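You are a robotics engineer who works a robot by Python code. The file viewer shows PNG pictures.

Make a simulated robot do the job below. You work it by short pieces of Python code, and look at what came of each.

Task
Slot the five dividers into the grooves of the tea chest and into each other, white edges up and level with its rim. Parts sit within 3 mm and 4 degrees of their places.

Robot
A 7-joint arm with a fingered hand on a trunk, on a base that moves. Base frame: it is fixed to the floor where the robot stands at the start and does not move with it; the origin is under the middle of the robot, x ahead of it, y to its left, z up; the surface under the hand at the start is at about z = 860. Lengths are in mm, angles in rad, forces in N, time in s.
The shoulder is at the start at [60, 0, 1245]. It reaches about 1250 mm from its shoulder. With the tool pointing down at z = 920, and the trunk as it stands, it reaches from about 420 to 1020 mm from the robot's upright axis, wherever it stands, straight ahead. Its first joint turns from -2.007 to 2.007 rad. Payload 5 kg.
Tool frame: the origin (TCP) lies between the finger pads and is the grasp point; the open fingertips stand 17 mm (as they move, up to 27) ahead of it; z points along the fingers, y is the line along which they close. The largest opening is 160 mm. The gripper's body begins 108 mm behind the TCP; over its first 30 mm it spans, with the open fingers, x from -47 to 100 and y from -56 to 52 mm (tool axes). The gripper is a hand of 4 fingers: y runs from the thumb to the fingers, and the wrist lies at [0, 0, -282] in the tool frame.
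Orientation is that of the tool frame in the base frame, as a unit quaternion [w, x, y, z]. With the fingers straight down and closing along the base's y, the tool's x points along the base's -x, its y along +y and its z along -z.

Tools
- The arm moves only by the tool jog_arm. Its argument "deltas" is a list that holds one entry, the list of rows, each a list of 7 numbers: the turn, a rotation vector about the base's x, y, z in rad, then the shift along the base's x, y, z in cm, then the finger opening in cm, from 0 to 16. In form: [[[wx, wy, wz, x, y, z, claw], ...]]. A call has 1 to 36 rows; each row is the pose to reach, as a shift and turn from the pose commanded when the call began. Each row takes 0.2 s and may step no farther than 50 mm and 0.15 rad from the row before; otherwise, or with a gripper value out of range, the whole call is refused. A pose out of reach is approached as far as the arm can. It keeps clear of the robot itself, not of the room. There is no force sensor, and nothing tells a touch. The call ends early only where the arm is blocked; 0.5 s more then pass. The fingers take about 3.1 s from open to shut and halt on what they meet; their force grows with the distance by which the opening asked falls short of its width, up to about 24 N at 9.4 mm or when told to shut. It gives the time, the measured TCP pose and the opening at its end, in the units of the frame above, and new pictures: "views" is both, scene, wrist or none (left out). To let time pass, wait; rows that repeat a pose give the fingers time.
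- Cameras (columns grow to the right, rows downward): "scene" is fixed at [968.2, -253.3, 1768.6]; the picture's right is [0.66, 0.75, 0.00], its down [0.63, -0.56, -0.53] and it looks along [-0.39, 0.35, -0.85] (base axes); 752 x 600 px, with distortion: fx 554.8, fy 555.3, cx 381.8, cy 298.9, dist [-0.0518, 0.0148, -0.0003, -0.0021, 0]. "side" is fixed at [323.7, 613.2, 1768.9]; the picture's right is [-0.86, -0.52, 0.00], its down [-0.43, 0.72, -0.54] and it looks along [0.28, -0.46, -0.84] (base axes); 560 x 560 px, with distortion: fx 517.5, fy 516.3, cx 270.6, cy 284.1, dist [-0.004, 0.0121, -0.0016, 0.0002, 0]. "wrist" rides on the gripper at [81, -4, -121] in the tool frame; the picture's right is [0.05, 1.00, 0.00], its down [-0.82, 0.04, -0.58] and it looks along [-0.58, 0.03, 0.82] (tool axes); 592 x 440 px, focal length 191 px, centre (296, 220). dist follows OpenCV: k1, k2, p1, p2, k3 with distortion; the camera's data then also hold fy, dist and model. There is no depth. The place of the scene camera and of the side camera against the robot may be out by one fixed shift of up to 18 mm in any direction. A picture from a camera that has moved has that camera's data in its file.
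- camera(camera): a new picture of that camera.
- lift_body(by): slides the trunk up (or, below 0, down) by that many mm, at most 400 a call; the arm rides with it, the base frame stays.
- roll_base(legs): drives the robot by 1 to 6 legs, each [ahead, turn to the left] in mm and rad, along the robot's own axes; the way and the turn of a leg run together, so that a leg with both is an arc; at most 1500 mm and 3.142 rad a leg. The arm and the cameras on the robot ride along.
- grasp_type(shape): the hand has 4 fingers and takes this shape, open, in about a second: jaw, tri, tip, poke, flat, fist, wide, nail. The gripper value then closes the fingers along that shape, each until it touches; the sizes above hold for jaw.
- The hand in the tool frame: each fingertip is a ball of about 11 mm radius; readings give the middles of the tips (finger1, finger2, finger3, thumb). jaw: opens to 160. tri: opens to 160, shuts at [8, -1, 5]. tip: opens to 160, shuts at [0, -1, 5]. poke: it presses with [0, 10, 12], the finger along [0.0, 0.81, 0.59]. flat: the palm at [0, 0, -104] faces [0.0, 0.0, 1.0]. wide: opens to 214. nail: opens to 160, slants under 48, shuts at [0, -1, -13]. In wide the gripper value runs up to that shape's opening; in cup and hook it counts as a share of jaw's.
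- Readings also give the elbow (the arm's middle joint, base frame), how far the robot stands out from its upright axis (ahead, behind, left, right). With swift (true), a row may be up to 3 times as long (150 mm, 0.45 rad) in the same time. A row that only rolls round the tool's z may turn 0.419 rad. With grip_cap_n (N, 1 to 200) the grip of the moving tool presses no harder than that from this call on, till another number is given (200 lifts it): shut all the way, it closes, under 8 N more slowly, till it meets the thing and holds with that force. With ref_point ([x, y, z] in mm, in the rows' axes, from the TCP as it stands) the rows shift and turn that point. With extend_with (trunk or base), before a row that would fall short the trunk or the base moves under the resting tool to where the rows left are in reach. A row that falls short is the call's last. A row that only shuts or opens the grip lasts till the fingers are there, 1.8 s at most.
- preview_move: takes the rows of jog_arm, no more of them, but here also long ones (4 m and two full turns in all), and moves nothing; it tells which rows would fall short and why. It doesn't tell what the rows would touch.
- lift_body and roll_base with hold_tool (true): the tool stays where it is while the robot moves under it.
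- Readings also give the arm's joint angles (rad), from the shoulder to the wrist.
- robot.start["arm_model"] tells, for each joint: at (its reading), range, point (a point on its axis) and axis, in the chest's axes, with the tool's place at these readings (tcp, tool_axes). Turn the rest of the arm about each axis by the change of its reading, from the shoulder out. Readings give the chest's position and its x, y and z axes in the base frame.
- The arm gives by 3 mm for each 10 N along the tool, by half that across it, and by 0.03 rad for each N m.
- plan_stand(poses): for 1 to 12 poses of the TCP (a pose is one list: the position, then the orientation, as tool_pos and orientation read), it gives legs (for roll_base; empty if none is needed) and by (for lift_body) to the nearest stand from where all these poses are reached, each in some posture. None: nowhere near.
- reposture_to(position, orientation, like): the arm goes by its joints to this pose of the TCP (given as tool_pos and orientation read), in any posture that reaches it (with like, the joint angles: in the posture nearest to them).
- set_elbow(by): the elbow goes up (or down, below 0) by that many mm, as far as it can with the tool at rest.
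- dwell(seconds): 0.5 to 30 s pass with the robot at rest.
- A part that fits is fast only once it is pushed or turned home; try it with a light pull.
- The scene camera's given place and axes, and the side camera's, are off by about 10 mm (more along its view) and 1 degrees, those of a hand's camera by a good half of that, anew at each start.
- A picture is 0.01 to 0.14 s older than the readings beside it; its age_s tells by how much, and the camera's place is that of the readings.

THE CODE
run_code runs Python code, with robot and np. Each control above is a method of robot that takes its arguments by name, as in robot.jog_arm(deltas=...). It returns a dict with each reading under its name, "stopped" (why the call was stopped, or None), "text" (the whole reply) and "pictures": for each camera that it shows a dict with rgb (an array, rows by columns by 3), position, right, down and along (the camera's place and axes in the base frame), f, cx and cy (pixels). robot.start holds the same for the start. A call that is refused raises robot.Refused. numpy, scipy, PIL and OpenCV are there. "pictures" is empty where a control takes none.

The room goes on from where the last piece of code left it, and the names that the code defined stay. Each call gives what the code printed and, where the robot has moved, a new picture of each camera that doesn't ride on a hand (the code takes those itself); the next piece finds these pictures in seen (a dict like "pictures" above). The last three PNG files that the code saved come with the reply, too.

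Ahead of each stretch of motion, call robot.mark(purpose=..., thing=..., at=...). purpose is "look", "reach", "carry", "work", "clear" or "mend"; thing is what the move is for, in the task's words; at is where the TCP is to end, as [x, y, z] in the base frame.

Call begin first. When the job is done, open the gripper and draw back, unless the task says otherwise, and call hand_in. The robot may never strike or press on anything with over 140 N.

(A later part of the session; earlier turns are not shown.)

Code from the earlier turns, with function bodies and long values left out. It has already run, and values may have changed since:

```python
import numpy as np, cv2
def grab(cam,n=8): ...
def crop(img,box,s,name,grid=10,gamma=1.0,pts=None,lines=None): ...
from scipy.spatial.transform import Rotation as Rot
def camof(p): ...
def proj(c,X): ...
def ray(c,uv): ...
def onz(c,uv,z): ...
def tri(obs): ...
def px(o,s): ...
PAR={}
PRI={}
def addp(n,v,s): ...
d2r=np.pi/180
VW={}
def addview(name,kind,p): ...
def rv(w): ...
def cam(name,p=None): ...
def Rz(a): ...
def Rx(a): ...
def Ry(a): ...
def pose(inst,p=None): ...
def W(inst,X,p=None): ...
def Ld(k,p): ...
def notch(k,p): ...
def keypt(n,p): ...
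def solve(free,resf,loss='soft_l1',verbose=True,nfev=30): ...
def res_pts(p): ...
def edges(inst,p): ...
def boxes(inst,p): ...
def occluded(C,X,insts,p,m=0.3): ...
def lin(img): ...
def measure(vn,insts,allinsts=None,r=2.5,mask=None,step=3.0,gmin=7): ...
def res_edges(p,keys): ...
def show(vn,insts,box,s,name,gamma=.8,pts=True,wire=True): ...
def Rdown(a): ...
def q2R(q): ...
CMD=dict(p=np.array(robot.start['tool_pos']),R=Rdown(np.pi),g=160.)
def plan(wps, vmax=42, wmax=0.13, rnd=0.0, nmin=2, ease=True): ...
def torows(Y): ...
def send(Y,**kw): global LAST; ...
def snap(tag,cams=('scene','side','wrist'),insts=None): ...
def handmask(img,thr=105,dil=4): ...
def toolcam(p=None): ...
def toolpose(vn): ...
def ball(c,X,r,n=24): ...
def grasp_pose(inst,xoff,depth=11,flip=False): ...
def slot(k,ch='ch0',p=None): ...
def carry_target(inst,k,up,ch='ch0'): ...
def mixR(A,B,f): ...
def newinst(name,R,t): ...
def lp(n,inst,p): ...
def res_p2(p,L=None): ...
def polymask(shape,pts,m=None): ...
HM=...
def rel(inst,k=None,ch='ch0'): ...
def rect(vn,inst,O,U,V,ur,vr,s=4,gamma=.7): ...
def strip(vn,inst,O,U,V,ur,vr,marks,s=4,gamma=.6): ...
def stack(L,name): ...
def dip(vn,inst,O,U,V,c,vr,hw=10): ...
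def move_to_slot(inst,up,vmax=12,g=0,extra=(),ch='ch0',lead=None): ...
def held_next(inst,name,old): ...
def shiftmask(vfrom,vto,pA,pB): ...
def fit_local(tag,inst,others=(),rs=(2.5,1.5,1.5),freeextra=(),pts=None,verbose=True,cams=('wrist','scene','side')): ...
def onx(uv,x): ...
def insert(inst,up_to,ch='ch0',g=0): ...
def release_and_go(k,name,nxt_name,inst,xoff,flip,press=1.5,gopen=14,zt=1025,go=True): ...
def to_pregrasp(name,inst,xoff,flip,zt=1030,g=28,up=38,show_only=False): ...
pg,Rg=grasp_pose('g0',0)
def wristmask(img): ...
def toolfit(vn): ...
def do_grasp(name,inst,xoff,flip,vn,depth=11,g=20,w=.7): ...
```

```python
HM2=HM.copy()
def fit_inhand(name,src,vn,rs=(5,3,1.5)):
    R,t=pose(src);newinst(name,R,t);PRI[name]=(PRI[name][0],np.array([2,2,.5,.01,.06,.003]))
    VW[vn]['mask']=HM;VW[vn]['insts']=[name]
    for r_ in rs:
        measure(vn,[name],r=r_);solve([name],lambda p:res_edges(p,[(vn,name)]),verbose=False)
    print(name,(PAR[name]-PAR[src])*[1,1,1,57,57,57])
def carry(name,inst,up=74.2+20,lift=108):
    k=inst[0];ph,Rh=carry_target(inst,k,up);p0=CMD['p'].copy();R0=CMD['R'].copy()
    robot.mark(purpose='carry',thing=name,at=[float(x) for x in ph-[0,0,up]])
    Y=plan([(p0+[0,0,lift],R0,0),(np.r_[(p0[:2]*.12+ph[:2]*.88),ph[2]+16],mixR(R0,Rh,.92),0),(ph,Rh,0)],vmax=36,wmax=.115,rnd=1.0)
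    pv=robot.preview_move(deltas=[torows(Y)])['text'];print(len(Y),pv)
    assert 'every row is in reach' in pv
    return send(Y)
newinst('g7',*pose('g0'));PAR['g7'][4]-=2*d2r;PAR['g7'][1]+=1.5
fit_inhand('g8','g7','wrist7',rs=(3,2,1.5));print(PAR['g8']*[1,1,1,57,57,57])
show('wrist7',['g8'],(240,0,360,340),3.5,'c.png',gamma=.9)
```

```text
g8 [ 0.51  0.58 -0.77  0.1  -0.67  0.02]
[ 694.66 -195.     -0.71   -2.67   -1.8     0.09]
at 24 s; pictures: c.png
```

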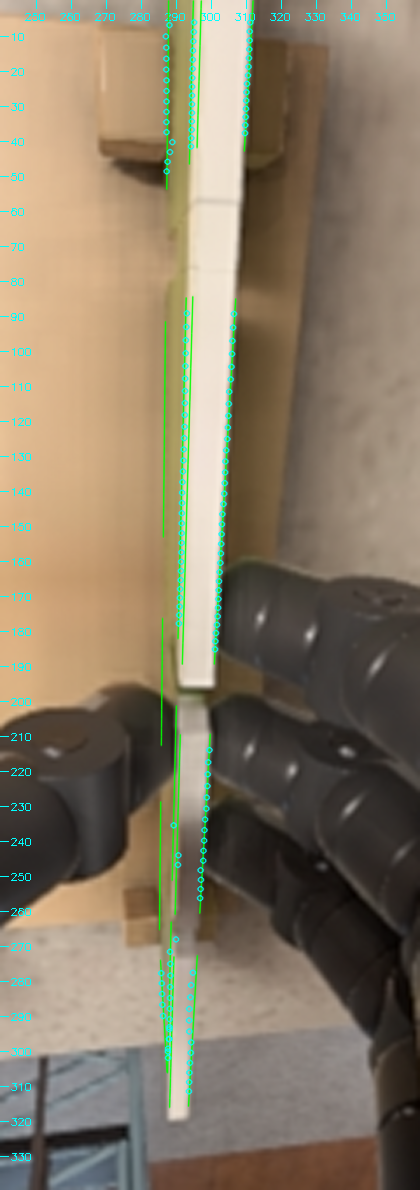

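```python
PAR['g8'][2]=0;old=dict(CMD)
r=carry('green divider','g8');held_next('g8','g9',old)
snap('9',insts=['ch0','y6','g9','r0','o0','b0'])
show('wrist9',['g9','ch0','y6'],(100,0,480,340),3.5,'c.png',gamma=.8,pts=False)
show('scene9',['g9','ch0'],(435,100,695,345),5,'a.png',pts=False)
show('side9',['g9','ch0'],(0,265,265,510),5,'b.png',pts=False)
```

```text
23 every row is in reach
fingertips at the last pose, as now bent (base frame): [[668.0, 471.0, 1028.0], [660.0, 442.0, 1027.0], [652.0, 413.0, 1026.0], [637.0, 449.0, 1028.0]]
t 29.6 stopped None pos [650.8, 443.8, 1032.9] cmd [ 649.16  444.5  1031.95] rot err deg [-0.02 -0.16  0.05] gap 1.8 
 tips [[29.7, 9.9, 6.2], [-0.8, 9.6, 6.2], [-30.4, 10.0, 5.8], [-0.3, -13.3, 4.4]] q [-0.588, 0.71, 0.117, 1.613, -0.202, 0.78, 1.08]
at 30 s; pictures: scene, side, c.png, a.png, b.png
```

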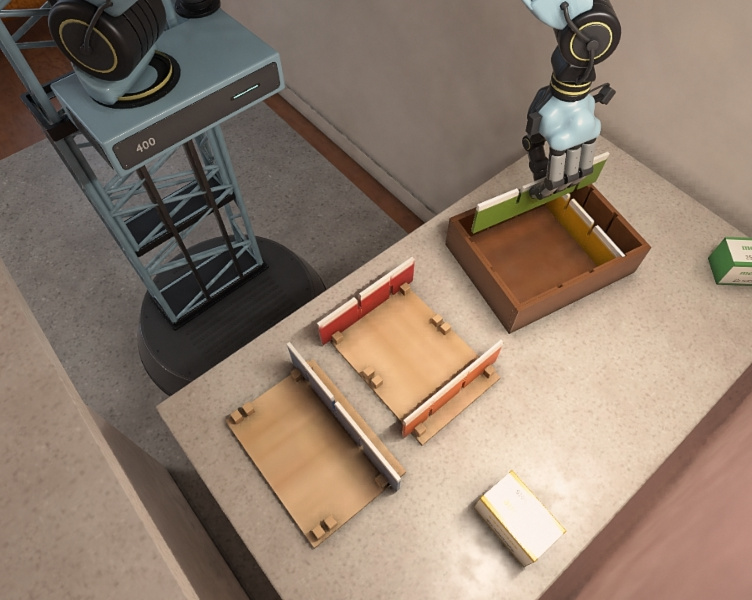

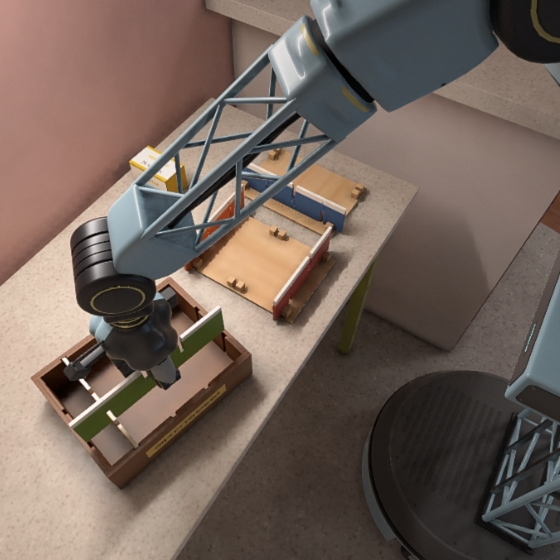

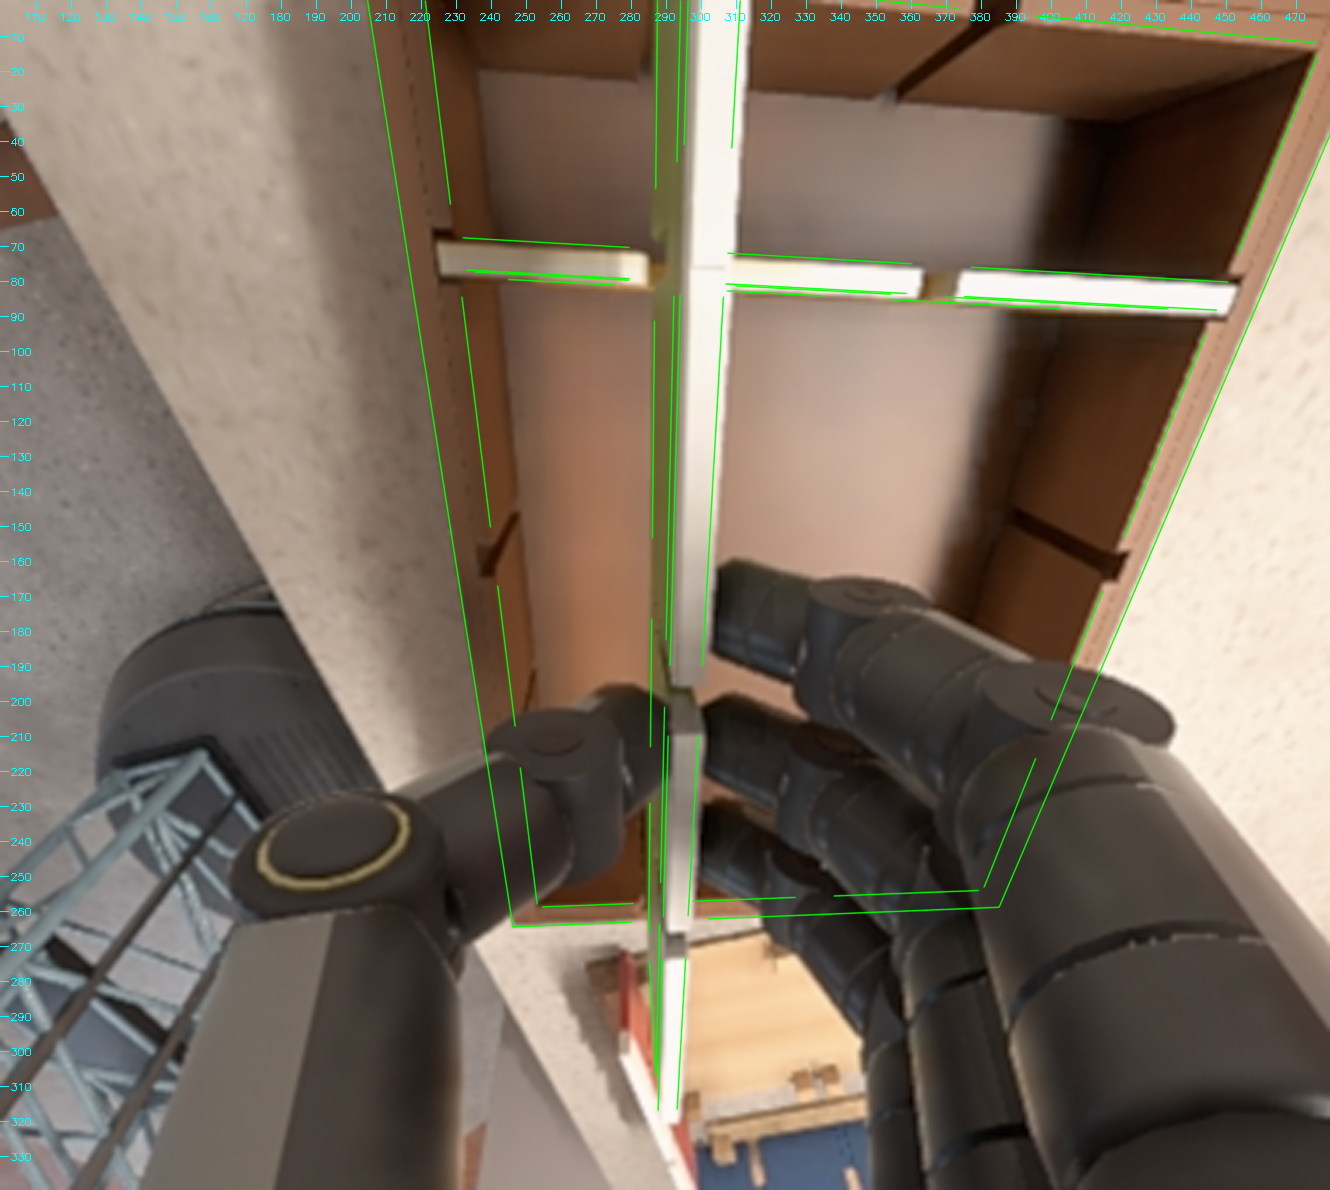

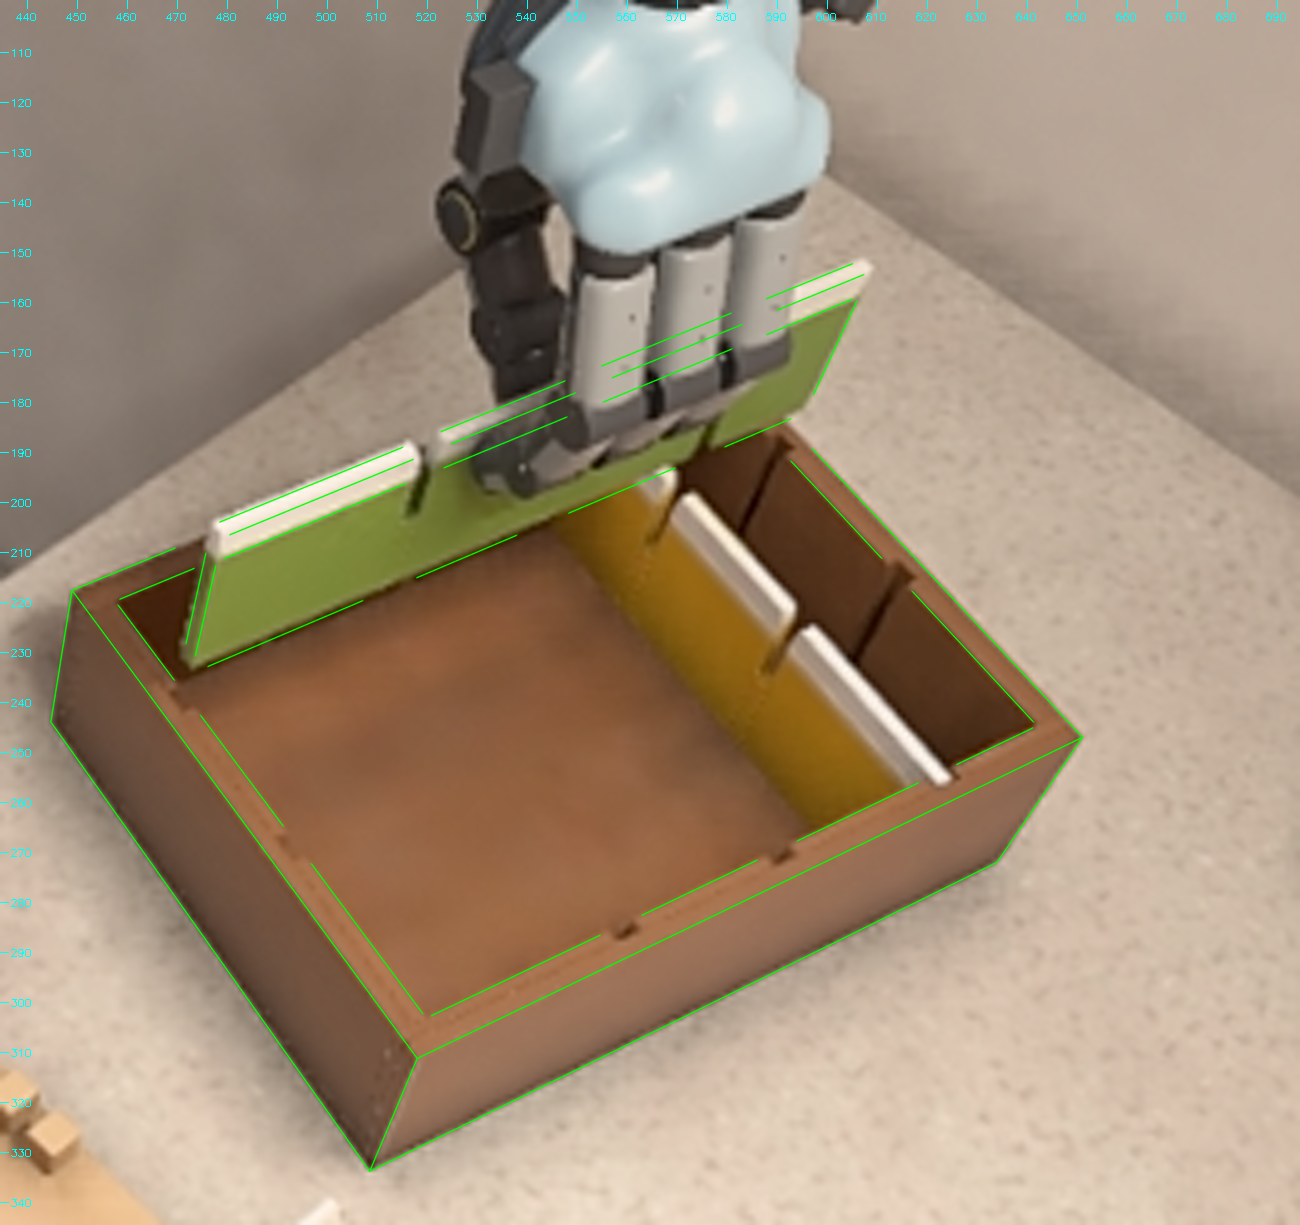

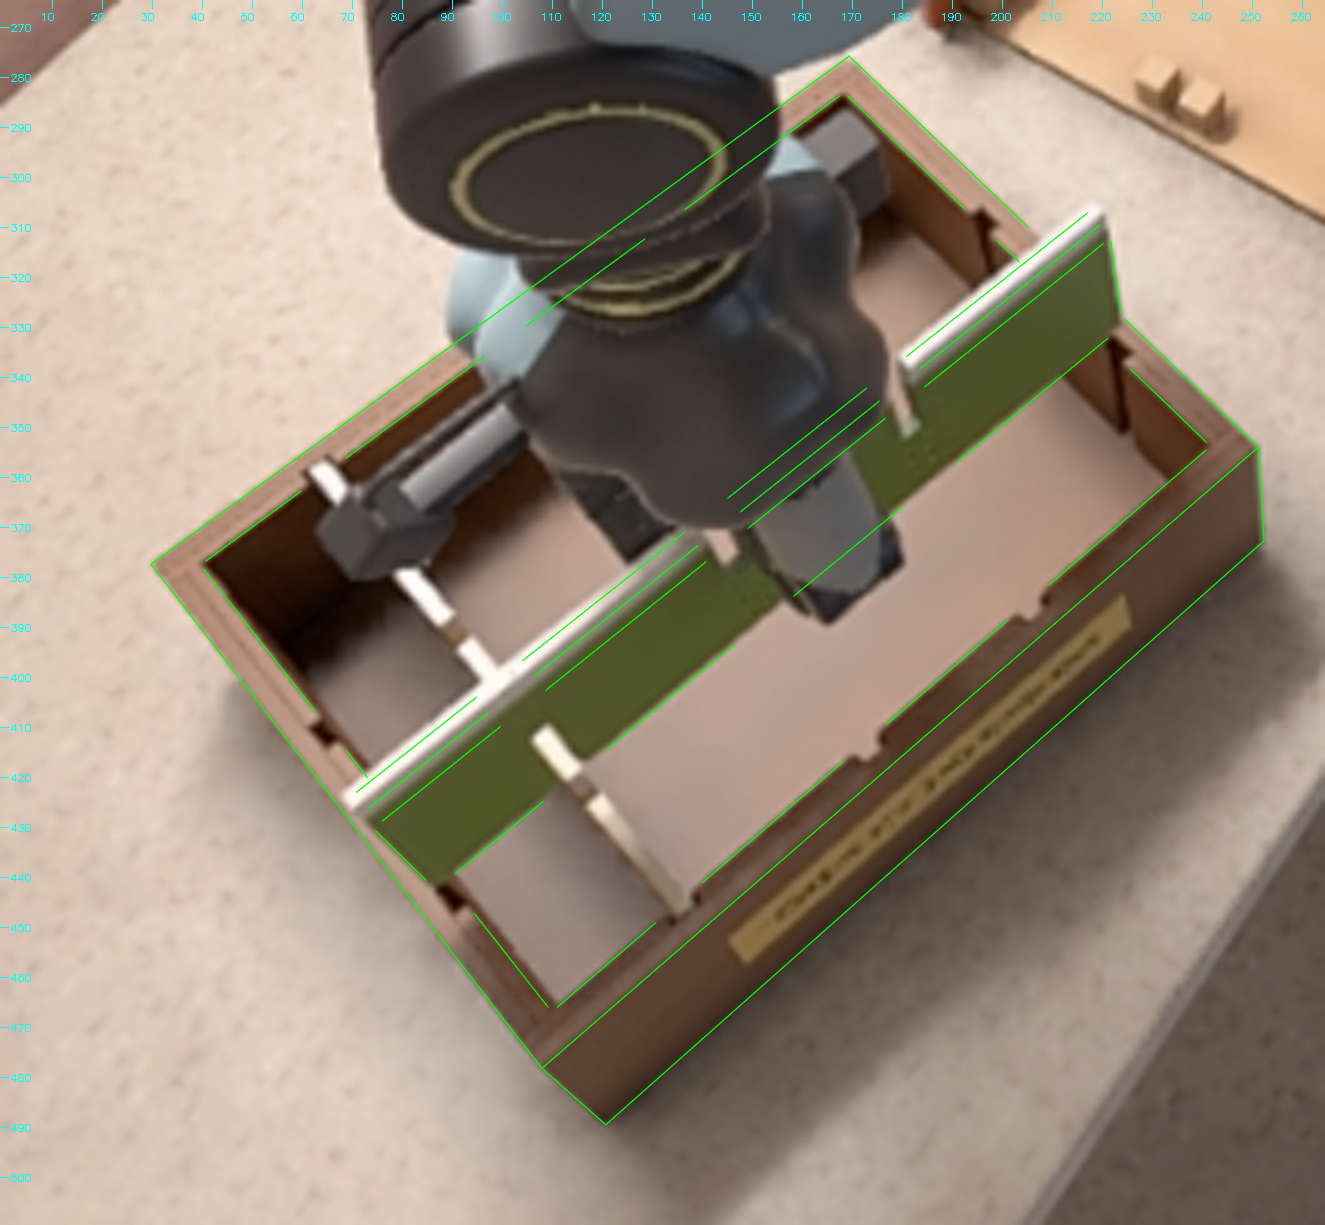

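```python
def automask(tag):
    R,t=toolfit('wrist'+tag);caps=[]
    for x in(30,0,-30): caps+=[([x,11,6],[x,31,-13],12),([x,31,-13],[x,49,-52],13),([x,49,-52],[x,40,-115],14),([x,30,-120],[x*.5,15,-165],28)]
    caps+=[([0,-13,3],[0,-24,-20],14),([0,-24,-20],[0,-52,-50],15),([0,-52,-50],[0,-42,-110],16),([15,-30,-120],[-15,-30,-120],30),([0,0,-150],[0,0,-230],45),([0,0,-282],[0,0,-282],70),([85,-4,-125],[30,0,-160],16),([-55,0,-125],[-55,0,-150],16)]
    for k in('scene','side'):
        if k+tag not in VW: continue
        c=cam(k+tag);m=np.zeros(VW[k+tag]['img'].shape[:2],np.uint8)
        for A,B,r in caps:
            X=np.linspace(A,B,12)@R.T+t;u=proj(c,X);z=(X-c['C'])@c['R'][2]
            for ui,zi in zip(u,z): cv2.circle(m,(int(round(ui[0])),int(round(ui[1]))),int(np.ceil(r*c['fx']/zi+2)),1,-1)
        VW[k+tag]['mask']=m>0
    VW['wrist'+tag]['mask']=HM
automask('9')
fit_local('9','g9',['ch0','y6']);rel('g9')
show('wrist9',['g9','ch0','y6'],(200,0,480,340),3.5,'c.png',gamma=.8)
show('scene9',['g9'],(455,135,625,255),8,'a.png')
show('side9',['g9'],(55,290,240,460),7,'b.png')
```

```text
n 589 median|r| 0.34
g9 [649.95 443.32  97.38  75.28   1.32   0.15] +- [0.11 0.27 0.14 0.03 0.08 0.09]
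wrist view shift [ 0.4  -0.32 -0.99 -0.04  0.01 -0.03]
g9 top centre in slot axes [-0.37 -1.43 97.  ] rot xyz deg [ 1.32  0.15 -0.03]
  end -1 top [-0.37 -1.37 97.36] bottom [-0.56  0.34 23.21]
  end 1 top [-0.37 -1.49 96.64] bottom [-0.56  0.22 22.48]
at 30 s; pictures: c.png, a.png, b.png
```

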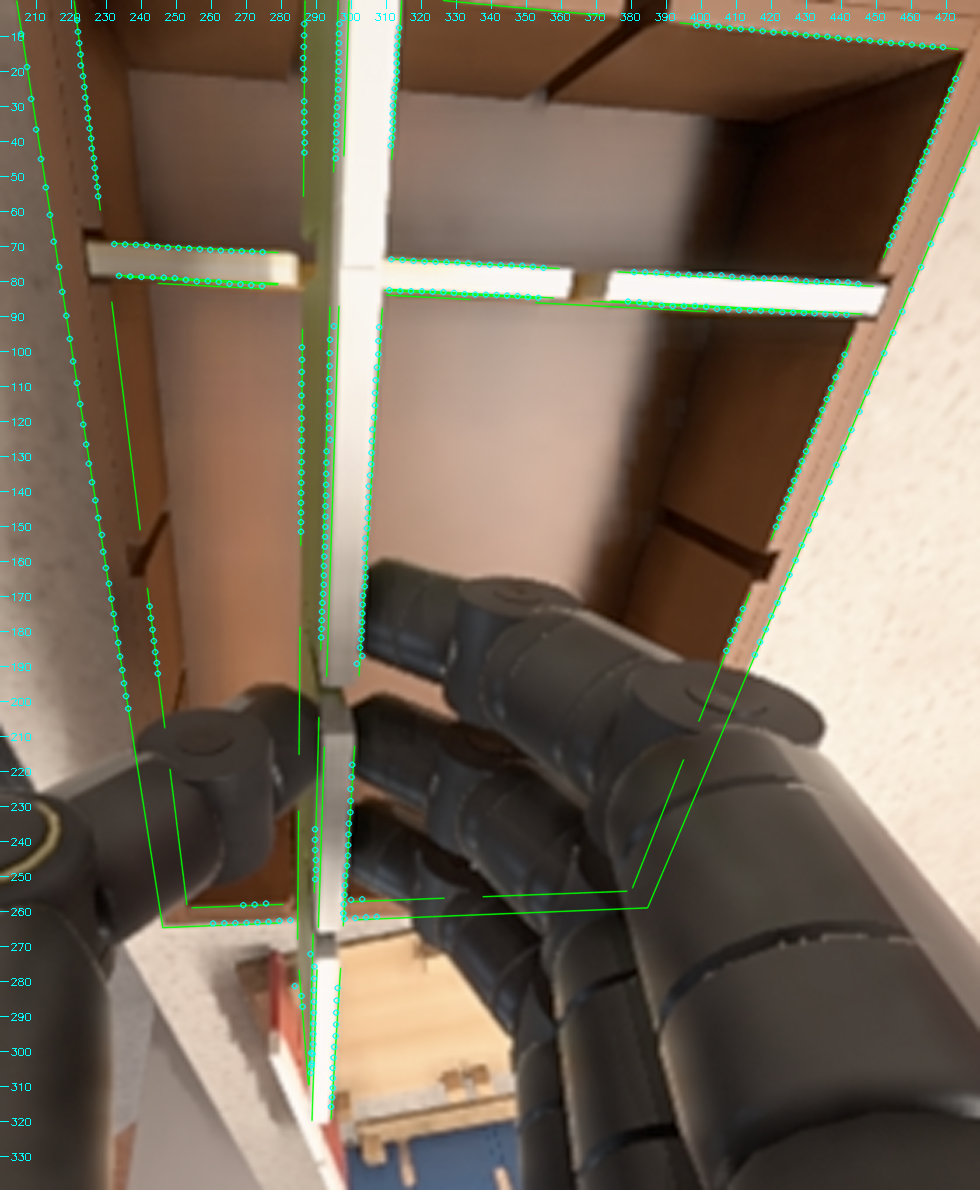

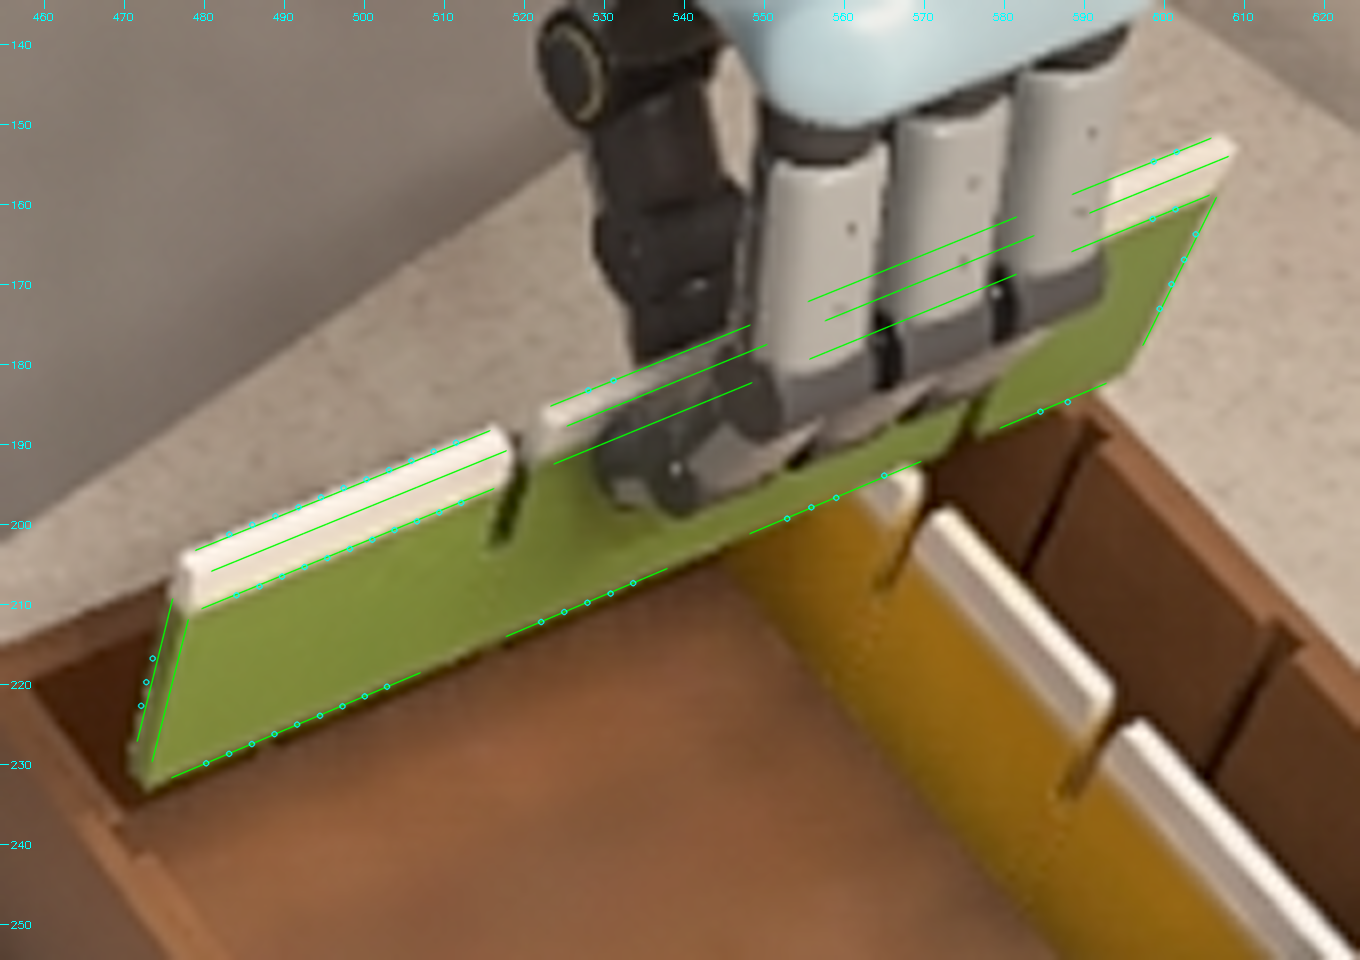

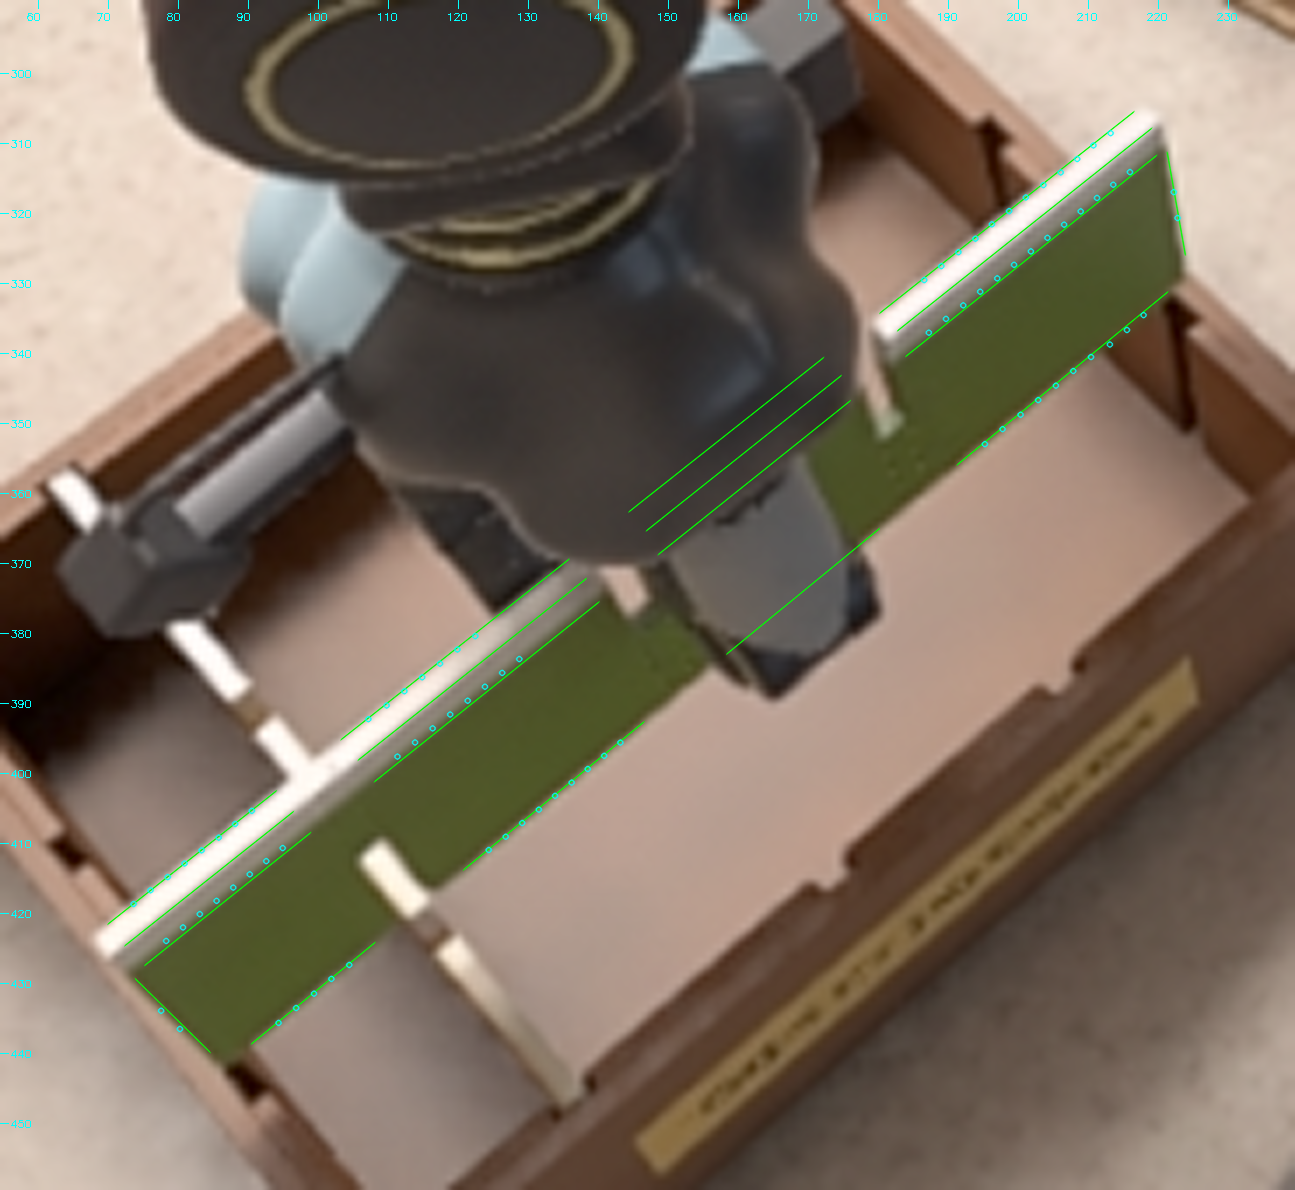

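```python
def approach(src,tag,placed,rest):
    old=dict(CMD);r=send(move_to_slot(src,74.2+3));n=src[0]+tag;held_next(src,n,old)
    snap(tag,insts=['ch0',n]+placed+rest);automask(tag);fit_local(tag,n,['ch0']+placed,verbose=False);rel(n)
    show('wrist'+tag,[n,'ch0'],(200,0,400,340),3.5,'c.png',gamma=.8,pts=False)
    show('scene'+tag,[n],(440,135,665,335),6,'a.png',pts=False)
    show('side'+tag,[n],(20,265,265,500),5,'b.png',pts=False)
approach('g9','10',['y6'],['r0','o0','b0'])
```

```text
t 30.8 stopped None pos [649.6, 446.3, 1012.9] cmd [ 648.06  445.2  1012.13] rot err deg [-0.06 -0.04  0.02] gap 1.8 
 tips [[29.7, 9.9, 6.2], [-0.8, 9.6, 6.2], [-30.4, 10.0, 5.8], [-0.3, -13.3, 4.4]] q [-0.611, 0.728, 0.098, 1.632, -0.222, 0.73, 1.105]
wrist view shift [ 0.93 -0.56  0.17  0.    0.02  0.09]
g10 top centre in slot axes [-0.11 -0.19 76.94] rot xyz deg [ 0.04  0.08 -0.04]
  end -1 top [-0.11 -0.11 77.13] bottom [-0.21 -0.05  2.95]
  end 1 top [-0.11 -0.28 76.75] bottom [-0.21 -0.23  2.57]
at 31 s; pictures: scene, side, c.png, a.png, b.png
```

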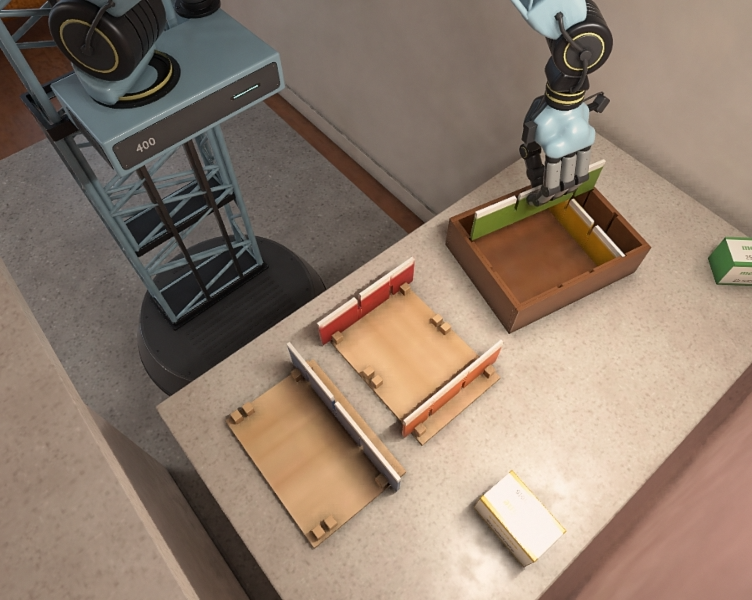

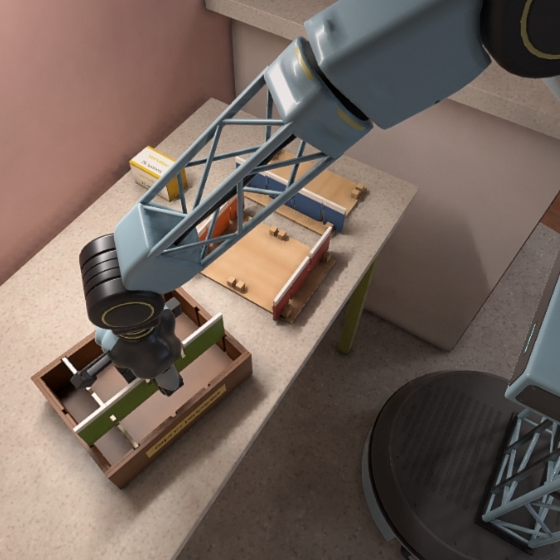

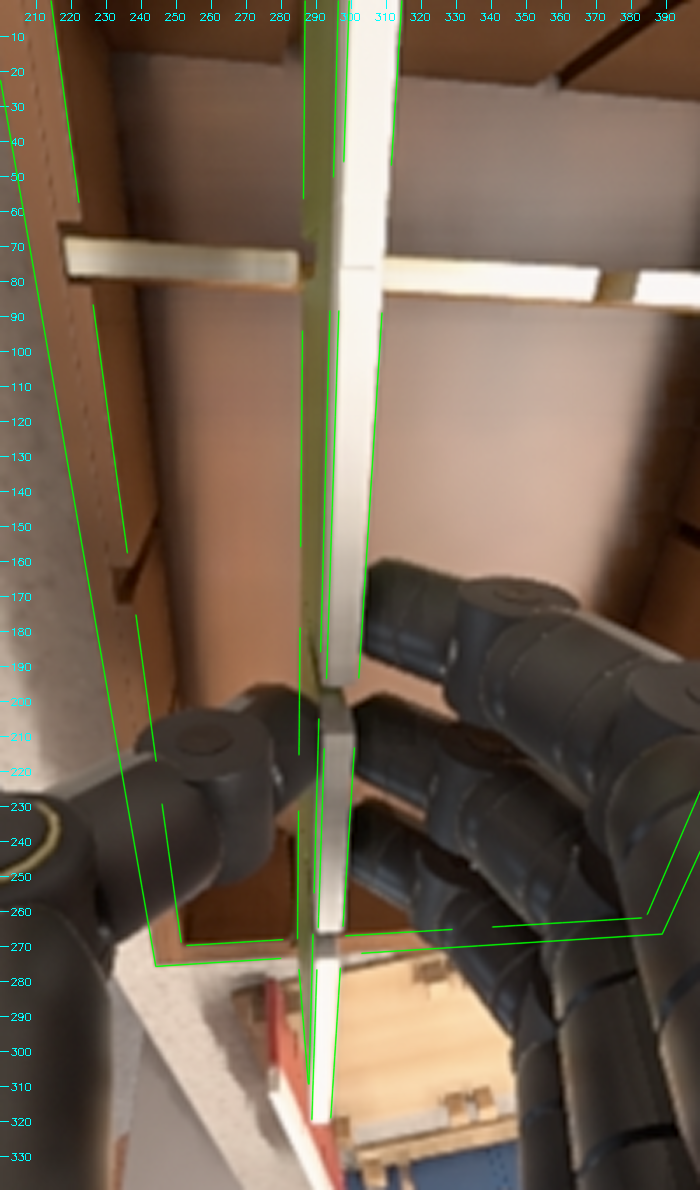

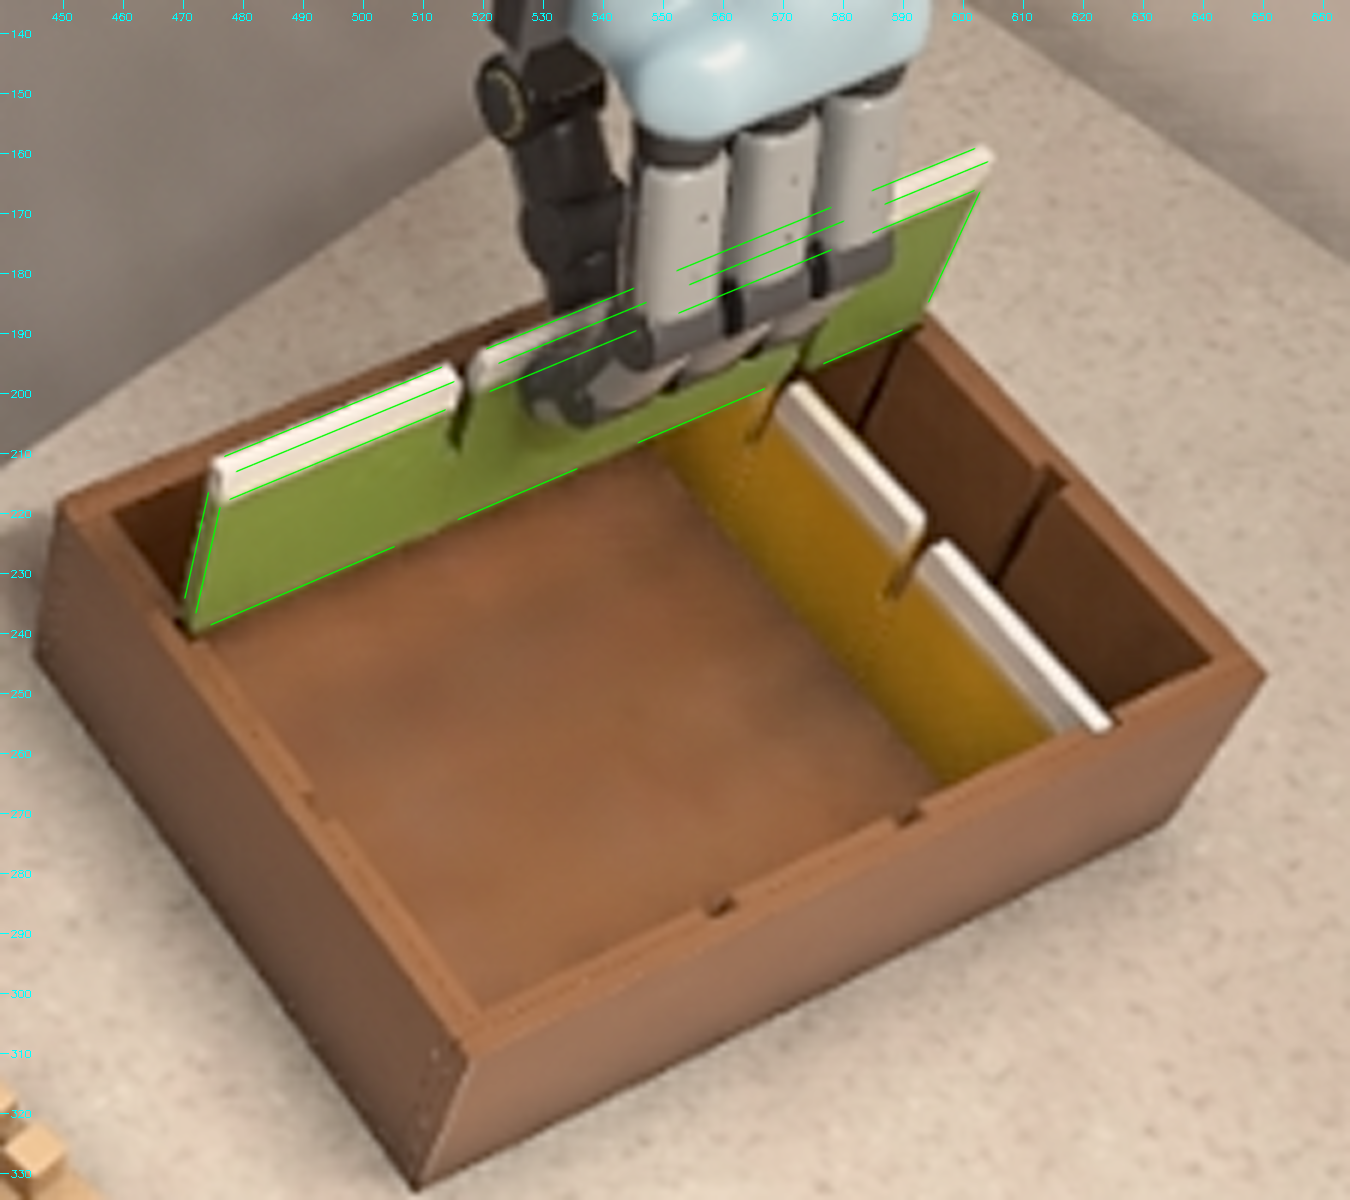

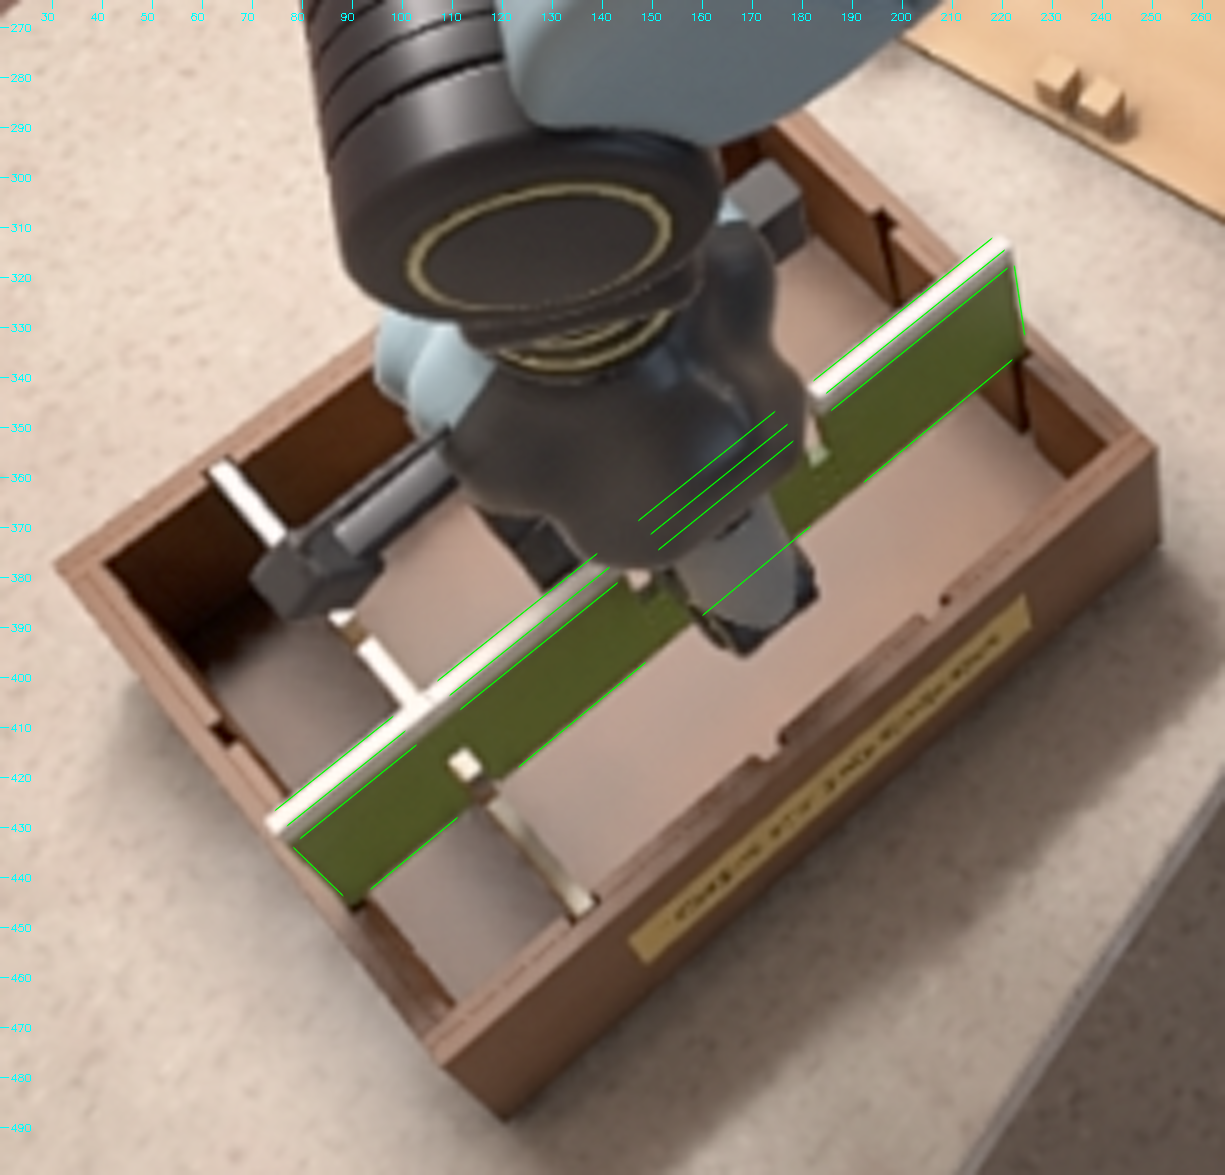

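```python
def insert(inst,up_to,ch='ch0',g=0):
    k=inst[0];p1,R1=carry_target(inst,k,up_to,ch);R,t=pose(inst);up0=t[2]-slot(k,ch)[1][2];d=up0-up_to
    ups=[u for u in(74,70,65,57,48,41,36,31,24,15,7,2) if up_to+2<u<up0-1]+[up_to]
    w=Rot.from_matrix(R1@CMD['R'].T).as_rotvec();dp=p1+[0,0,d]-CMD['p']
    return np.array([np.r_[w*min(1,(i+1)/2),dp*min(1,(i+1)/2)-[0,0,up0-u],g] for i,u in enumerate(ups)])
def seat(name,src,tag,placed,rest,up=-1):
    old=dict(CMD);Y=insert(src,up)
    robot.mark(purpose='carry',thing=name,at=[float(x) for x in CMD['p']+Y[-1,3:6]])
    r=send(Y);n=src[0]+tag;held_next(src,n,old);PRI[n]=(PRI[n][0],np.array([1.5,1.5,20,.1,.15,.1]))
    snap(tag,insts=['ch0',n]+placed+rest);automask(tag);fit_local(tag,n,['ch0']+placed,verbose=False);rel(n)
    show('wrist'+tag,[n,'ch0'],(100,0,500,340),3,'c.png',gamma=.8,pts=False)
    show('scene'+tag,[n,'ch0'],(440,135,665,340),6,'a.png',pts=False)
    show('side'+tag,[n,'ch0'],(20,265,265,500),5,'b.png',pts=False)
seat('green divider','g10','11',['y6'],['r0','o0','b0'])
```

```text
t 33.6 stopped None pos [649.5, 446.9, 937.7] cmd [647.91 445.36 934.19] rot err deg [-0.13  0.02 -0.01] gap 1.6 
 tips [[29.7, 9.9, 6.2], [-0.8, 9.6, 6.2], [-30.4, 10.0, 5.8], [-0.3, -13.3, 4.4]] q [-0.63, 0.833, 0.07, 1.634, -0.232, 0.621, 1.124]
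wrist view shift [ 0.27 -0.5   0.81 -0.06  0.03  0.1 ]
g11 top centre in slot axes [0.03 0.28 0.34] rot xyz deg [-0.01  0.05  0.12]
  end -1 top [ 0.03 -0.01  0.47] bottom [ -0.04  -0.02 -73.71]
  end 1 top [0.03 0.57 0.22] bottom [ -0.04   0.57 -73.96]
at 34 s; pictures: scene, side, c.png, a.png, b.png
```

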